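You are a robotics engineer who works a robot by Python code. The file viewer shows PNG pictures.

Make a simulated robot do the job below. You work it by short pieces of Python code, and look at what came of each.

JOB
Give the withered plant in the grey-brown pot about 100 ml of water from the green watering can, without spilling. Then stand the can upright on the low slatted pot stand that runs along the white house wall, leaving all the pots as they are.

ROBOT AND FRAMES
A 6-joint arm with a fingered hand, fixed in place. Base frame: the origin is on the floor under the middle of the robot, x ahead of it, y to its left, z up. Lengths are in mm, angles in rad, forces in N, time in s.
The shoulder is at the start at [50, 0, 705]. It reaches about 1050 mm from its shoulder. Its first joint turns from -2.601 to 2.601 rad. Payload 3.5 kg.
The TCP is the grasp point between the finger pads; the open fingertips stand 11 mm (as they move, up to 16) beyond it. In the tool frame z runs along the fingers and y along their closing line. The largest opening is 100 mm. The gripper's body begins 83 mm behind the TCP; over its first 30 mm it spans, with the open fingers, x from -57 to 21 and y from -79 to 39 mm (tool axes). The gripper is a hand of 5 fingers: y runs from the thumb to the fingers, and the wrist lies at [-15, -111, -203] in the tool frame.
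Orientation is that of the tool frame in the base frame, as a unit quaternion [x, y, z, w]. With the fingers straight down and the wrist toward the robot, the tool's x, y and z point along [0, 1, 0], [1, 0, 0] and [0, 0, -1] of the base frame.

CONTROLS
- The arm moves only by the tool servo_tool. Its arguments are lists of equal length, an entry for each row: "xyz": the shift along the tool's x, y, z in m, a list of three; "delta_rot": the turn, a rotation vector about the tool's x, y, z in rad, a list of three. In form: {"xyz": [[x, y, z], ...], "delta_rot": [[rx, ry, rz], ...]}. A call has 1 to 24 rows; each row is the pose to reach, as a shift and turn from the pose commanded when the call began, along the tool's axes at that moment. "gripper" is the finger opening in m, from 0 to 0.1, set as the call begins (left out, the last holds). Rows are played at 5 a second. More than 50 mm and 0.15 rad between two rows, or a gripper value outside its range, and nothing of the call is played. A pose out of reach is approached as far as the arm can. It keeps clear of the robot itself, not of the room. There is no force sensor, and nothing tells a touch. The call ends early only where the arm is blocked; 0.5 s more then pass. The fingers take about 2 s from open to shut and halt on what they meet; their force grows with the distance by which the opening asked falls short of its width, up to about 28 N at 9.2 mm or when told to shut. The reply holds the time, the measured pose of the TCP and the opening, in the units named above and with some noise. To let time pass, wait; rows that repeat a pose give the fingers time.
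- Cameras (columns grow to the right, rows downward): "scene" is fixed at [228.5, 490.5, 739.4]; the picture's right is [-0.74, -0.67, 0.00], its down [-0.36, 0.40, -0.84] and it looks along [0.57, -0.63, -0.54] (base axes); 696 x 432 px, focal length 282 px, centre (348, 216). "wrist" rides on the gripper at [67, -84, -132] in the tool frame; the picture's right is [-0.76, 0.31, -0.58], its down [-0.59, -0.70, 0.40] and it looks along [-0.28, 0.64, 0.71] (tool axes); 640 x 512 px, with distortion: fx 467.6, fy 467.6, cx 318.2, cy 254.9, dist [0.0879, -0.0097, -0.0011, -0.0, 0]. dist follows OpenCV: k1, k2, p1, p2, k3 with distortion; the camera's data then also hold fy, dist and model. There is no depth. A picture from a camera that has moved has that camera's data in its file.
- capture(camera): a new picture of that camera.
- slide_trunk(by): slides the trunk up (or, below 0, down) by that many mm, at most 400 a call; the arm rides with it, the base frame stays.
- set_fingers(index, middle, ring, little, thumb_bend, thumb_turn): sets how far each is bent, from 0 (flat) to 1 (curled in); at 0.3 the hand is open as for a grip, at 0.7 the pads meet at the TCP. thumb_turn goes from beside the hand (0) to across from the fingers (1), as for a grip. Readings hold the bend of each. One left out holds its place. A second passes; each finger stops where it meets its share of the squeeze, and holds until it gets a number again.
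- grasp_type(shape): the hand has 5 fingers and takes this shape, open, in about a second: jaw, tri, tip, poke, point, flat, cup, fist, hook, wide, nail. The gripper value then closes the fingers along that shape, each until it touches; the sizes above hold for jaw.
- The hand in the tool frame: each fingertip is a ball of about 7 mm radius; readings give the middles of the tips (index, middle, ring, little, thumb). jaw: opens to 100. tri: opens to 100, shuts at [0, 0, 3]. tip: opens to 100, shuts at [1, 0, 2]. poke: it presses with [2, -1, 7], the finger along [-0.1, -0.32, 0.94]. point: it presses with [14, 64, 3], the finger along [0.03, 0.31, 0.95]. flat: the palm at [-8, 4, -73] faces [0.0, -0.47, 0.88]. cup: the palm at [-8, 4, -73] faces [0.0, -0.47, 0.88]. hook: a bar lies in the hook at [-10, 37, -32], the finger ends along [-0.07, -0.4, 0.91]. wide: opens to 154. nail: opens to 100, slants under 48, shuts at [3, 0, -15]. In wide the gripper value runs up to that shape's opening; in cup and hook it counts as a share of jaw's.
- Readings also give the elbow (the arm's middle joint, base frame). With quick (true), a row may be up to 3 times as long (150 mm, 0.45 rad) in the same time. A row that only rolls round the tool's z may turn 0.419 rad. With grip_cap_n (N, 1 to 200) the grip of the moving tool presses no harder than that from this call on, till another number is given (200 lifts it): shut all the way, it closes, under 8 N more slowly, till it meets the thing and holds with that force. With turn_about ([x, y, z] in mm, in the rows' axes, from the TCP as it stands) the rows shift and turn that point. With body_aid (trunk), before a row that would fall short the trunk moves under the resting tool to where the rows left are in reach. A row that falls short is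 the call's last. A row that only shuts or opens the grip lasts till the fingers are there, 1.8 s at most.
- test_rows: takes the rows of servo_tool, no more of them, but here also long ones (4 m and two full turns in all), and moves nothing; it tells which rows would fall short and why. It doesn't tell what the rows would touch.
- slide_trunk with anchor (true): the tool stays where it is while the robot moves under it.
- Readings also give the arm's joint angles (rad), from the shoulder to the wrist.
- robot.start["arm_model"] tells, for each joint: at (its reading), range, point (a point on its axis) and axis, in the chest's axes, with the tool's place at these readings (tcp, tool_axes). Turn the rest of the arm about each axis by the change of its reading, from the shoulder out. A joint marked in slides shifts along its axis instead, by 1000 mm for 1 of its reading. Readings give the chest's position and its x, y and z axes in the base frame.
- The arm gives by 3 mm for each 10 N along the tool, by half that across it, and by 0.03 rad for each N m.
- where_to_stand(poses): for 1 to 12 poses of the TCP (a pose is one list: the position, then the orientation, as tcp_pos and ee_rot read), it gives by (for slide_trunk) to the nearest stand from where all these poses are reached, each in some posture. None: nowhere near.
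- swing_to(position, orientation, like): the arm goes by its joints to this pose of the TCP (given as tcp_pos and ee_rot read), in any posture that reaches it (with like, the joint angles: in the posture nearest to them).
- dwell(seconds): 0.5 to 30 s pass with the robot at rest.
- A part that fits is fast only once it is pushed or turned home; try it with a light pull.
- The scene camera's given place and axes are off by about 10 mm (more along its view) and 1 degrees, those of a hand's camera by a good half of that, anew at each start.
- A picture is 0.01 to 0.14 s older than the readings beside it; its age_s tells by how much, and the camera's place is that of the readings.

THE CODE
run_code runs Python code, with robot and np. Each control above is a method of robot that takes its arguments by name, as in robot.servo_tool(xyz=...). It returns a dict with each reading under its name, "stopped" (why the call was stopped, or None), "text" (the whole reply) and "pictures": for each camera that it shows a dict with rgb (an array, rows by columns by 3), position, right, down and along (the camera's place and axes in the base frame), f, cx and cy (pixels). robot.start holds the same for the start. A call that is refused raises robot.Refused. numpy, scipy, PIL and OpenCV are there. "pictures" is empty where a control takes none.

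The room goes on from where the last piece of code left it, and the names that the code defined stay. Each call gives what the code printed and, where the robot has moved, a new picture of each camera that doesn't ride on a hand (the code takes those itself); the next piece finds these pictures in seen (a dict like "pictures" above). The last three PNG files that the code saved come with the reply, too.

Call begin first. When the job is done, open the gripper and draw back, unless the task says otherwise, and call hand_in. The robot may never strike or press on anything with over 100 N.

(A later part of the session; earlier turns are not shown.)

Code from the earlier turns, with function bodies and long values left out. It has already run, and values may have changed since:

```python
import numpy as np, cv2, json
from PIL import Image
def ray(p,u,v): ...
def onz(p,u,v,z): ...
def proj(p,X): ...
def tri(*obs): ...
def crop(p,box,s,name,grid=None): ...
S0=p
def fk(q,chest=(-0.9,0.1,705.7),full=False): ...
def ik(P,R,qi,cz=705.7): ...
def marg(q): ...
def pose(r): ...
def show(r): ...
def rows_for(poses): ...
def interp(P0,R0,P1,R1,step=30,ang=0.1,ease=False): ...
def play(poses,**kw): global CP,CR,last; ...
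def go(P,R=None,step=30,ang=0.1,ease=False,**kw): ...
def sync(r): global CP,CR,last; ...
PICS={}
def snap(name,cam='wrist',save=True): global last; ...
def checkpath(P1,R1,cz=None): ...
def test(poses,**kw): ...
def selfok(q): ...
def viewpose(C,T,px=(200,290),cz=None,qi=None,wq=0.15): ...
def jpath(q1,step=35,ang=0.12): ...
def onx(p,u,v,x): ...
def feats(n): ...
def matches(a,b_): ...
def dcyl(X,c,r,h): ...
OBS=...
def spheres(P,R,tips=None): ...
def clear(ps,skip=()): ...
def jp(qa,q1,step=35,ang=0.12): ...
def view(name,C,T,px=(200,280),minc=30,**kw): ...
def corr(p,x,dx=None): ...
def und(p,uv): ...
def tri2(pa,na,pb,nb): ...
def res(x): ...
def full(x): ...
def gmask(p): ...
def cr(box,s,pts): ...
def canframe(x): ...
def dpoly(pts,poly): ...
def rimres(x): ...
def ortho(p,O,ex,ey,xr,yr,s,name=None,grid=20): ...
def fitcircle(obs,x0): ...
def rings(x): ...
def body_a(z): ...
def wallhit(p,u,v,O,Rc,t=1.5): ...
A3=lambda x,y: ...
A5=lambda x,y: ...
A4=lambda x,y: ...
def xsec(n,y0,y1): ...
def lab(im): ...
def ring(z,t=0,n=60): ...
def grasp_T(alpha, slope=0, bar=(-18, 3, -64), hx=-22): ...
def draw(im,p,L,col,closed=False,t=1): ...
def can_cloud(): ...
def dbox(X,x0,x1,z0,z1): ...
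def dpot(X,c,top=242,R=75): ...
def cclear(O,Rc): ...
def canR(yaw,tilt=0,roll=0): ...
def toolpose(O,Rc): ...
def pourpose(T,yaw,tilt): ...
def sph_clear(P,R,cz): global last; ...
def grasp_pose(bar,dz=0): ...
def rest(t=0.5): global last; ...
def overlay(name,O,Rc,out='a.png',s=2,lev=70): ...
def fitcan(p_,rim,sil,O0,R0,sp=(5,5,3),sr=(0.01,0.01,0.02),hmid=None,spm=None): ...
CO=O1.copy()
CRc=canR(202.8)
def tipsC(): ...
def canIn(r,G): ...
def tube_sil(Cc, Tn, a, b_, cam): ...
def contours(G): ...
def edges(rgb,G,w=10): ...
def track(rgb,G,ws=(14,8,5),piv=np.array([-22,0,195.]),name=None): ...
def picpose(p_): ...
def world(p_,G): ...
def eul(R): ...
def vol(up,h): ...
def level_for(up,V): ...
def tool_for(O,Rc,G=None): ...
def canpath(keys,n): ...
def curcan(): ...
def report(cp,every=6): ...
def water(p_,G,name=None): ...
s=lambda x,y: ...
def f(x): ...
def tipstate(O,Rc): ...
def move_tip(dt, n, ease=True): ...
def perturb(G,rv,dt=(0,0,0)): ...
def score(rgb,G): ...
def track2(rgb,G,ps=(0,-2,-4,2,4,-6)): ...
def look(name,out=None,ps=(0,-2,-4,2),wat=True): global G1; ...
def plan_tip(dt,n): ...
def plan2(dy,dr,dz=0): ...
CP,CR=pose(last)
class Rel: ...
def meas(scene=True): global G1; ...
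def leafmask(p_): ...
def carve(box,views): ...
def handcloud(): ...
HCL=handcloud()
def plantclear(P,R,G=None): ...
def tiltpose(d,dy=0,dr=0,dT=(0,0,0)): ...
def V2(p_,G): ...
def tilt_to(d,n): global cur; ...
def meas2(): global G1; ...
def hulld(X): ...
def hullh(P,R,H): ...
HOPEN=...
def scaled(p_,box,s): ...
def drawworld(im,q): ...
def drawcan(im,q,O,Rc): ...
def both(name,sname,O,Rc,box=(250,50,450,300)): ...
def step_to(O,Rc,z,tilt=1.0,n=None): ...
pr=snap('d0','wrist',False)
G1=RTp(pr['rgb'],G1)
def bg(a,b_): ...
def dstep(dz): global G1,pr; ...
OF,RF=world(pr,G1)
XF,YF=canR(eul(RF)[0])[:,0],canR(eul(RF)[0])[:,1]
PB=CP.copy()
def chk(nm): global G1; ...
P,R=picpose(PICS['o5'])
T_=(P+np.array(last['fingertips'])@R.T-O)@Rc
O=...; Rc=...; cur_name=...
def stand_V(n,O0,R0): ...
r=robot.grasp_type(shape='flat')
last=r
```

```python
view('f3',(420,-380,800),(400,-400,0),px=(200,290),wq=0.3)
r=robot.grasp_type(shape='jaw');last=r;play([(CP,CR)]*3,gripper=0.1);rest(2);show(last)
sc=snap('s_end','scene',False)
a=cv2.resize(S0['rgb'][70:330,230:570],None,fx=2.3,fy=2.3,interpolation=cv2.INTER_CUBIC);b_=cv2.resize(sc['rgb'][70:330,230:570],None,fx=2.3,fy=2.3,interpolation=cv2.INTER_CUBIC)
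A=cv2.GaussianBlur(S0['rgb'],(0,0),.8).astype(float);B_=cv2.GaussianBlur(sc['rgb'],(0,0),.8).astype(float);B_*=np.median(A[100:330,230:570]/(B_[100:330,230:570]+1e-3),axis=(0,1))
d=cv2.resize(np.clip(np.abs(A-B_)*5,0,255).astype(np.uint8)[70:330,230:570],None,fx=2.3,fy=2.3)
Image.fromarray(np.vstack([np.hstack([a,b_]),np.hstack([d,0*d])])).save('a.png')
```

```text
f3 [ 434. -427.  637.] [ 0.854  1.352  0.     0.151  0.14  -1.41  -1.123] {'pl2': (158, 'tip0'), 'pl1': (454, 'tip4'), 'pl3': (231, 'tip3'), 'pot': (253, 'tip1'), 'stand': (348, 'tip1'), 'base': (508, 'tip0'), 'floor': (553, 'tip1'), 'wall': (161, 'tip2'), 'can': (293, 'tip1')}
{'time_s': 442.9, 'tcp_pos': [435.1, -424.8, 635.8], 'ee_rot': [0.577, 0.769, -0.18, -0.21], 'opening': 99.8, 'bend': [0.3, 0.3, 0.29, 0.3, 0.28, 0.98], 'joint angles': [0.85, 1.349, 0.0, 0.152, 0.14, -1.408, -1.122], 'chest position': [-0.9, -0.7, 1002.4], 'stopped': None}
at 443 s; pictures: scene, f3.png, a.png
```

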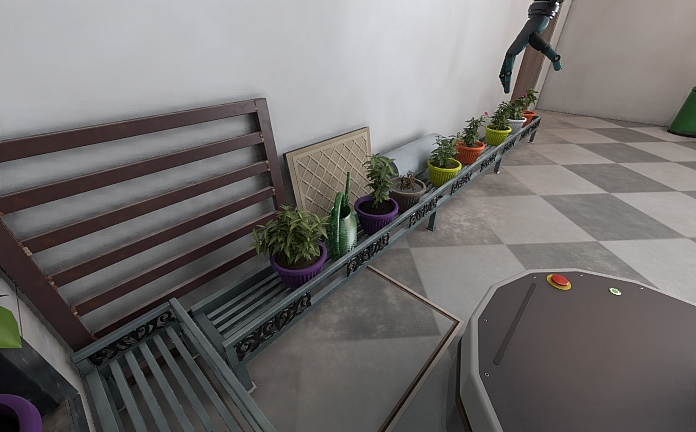

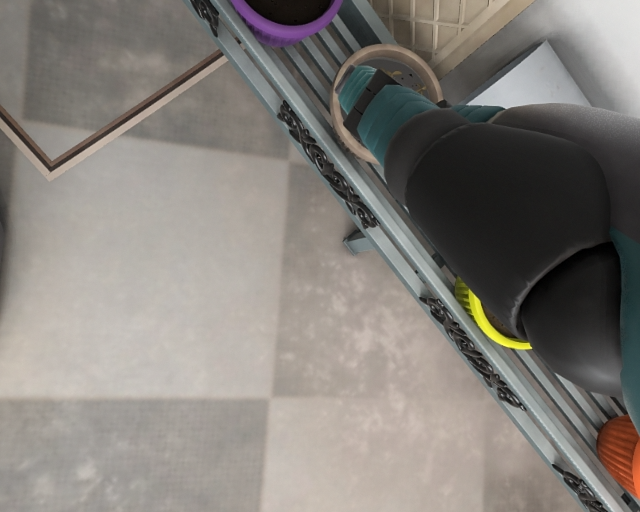

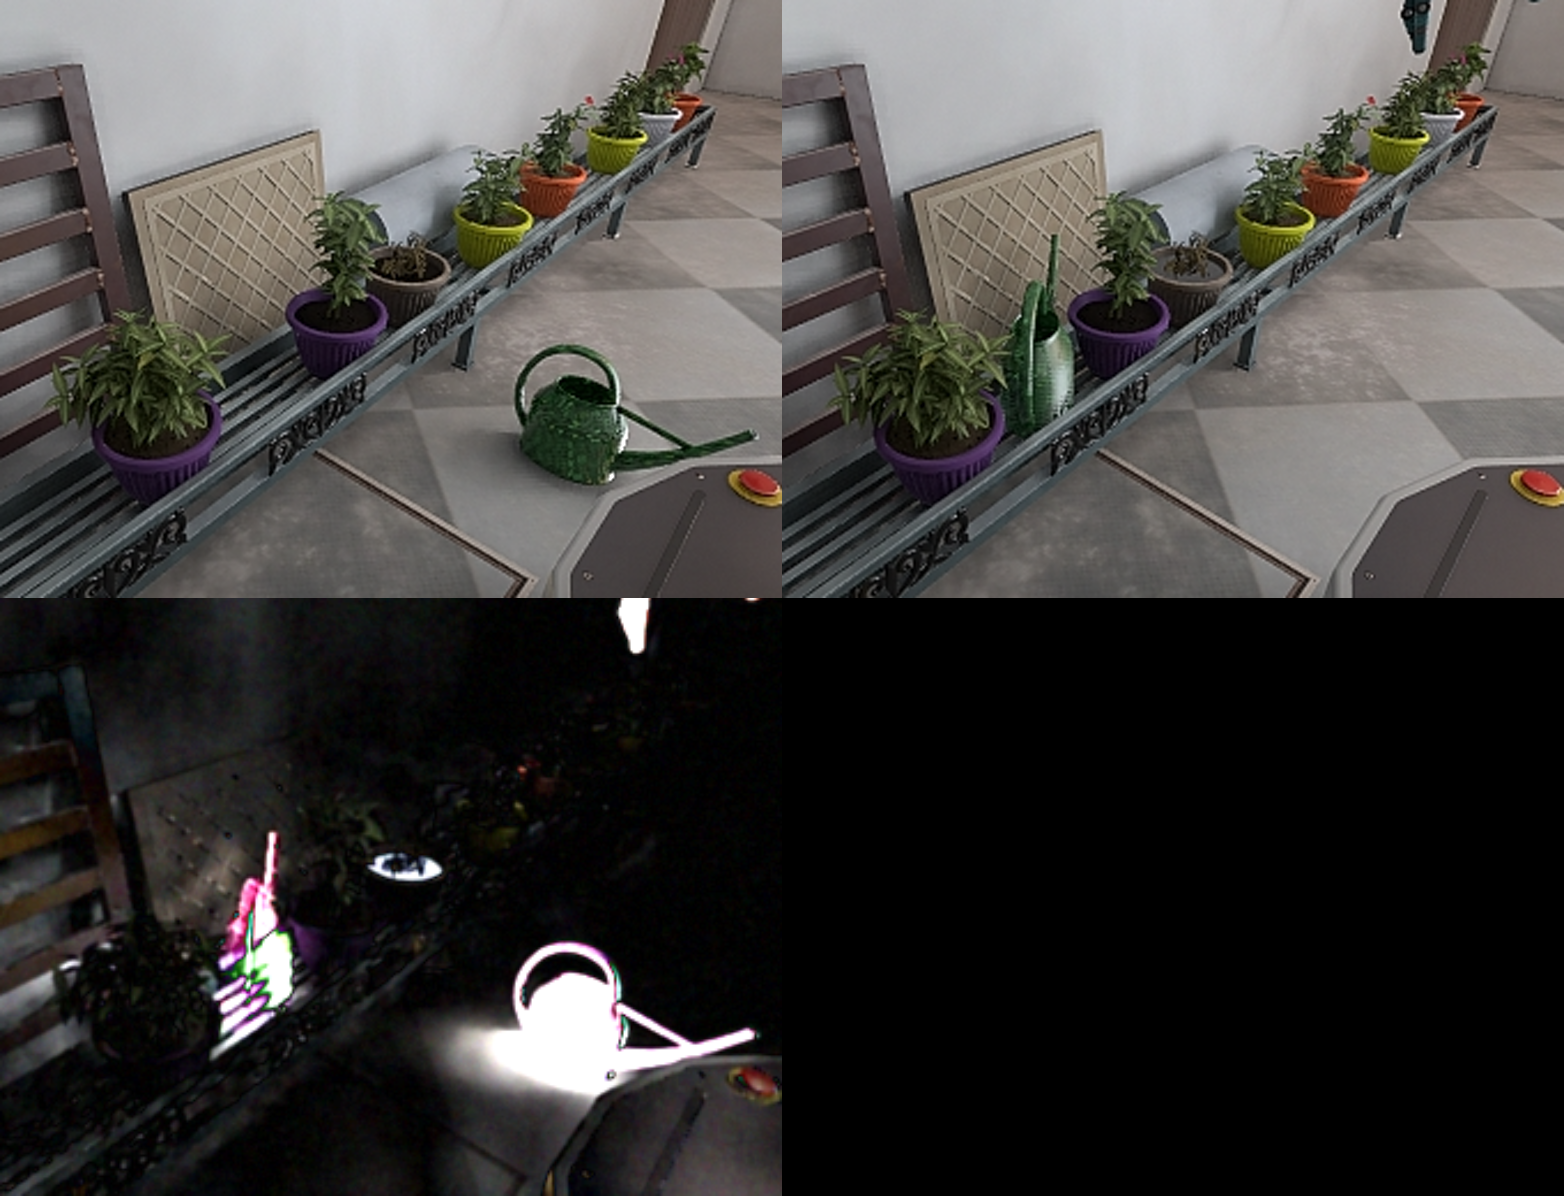

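Request:
hand_in()

```text
Handed in.
```

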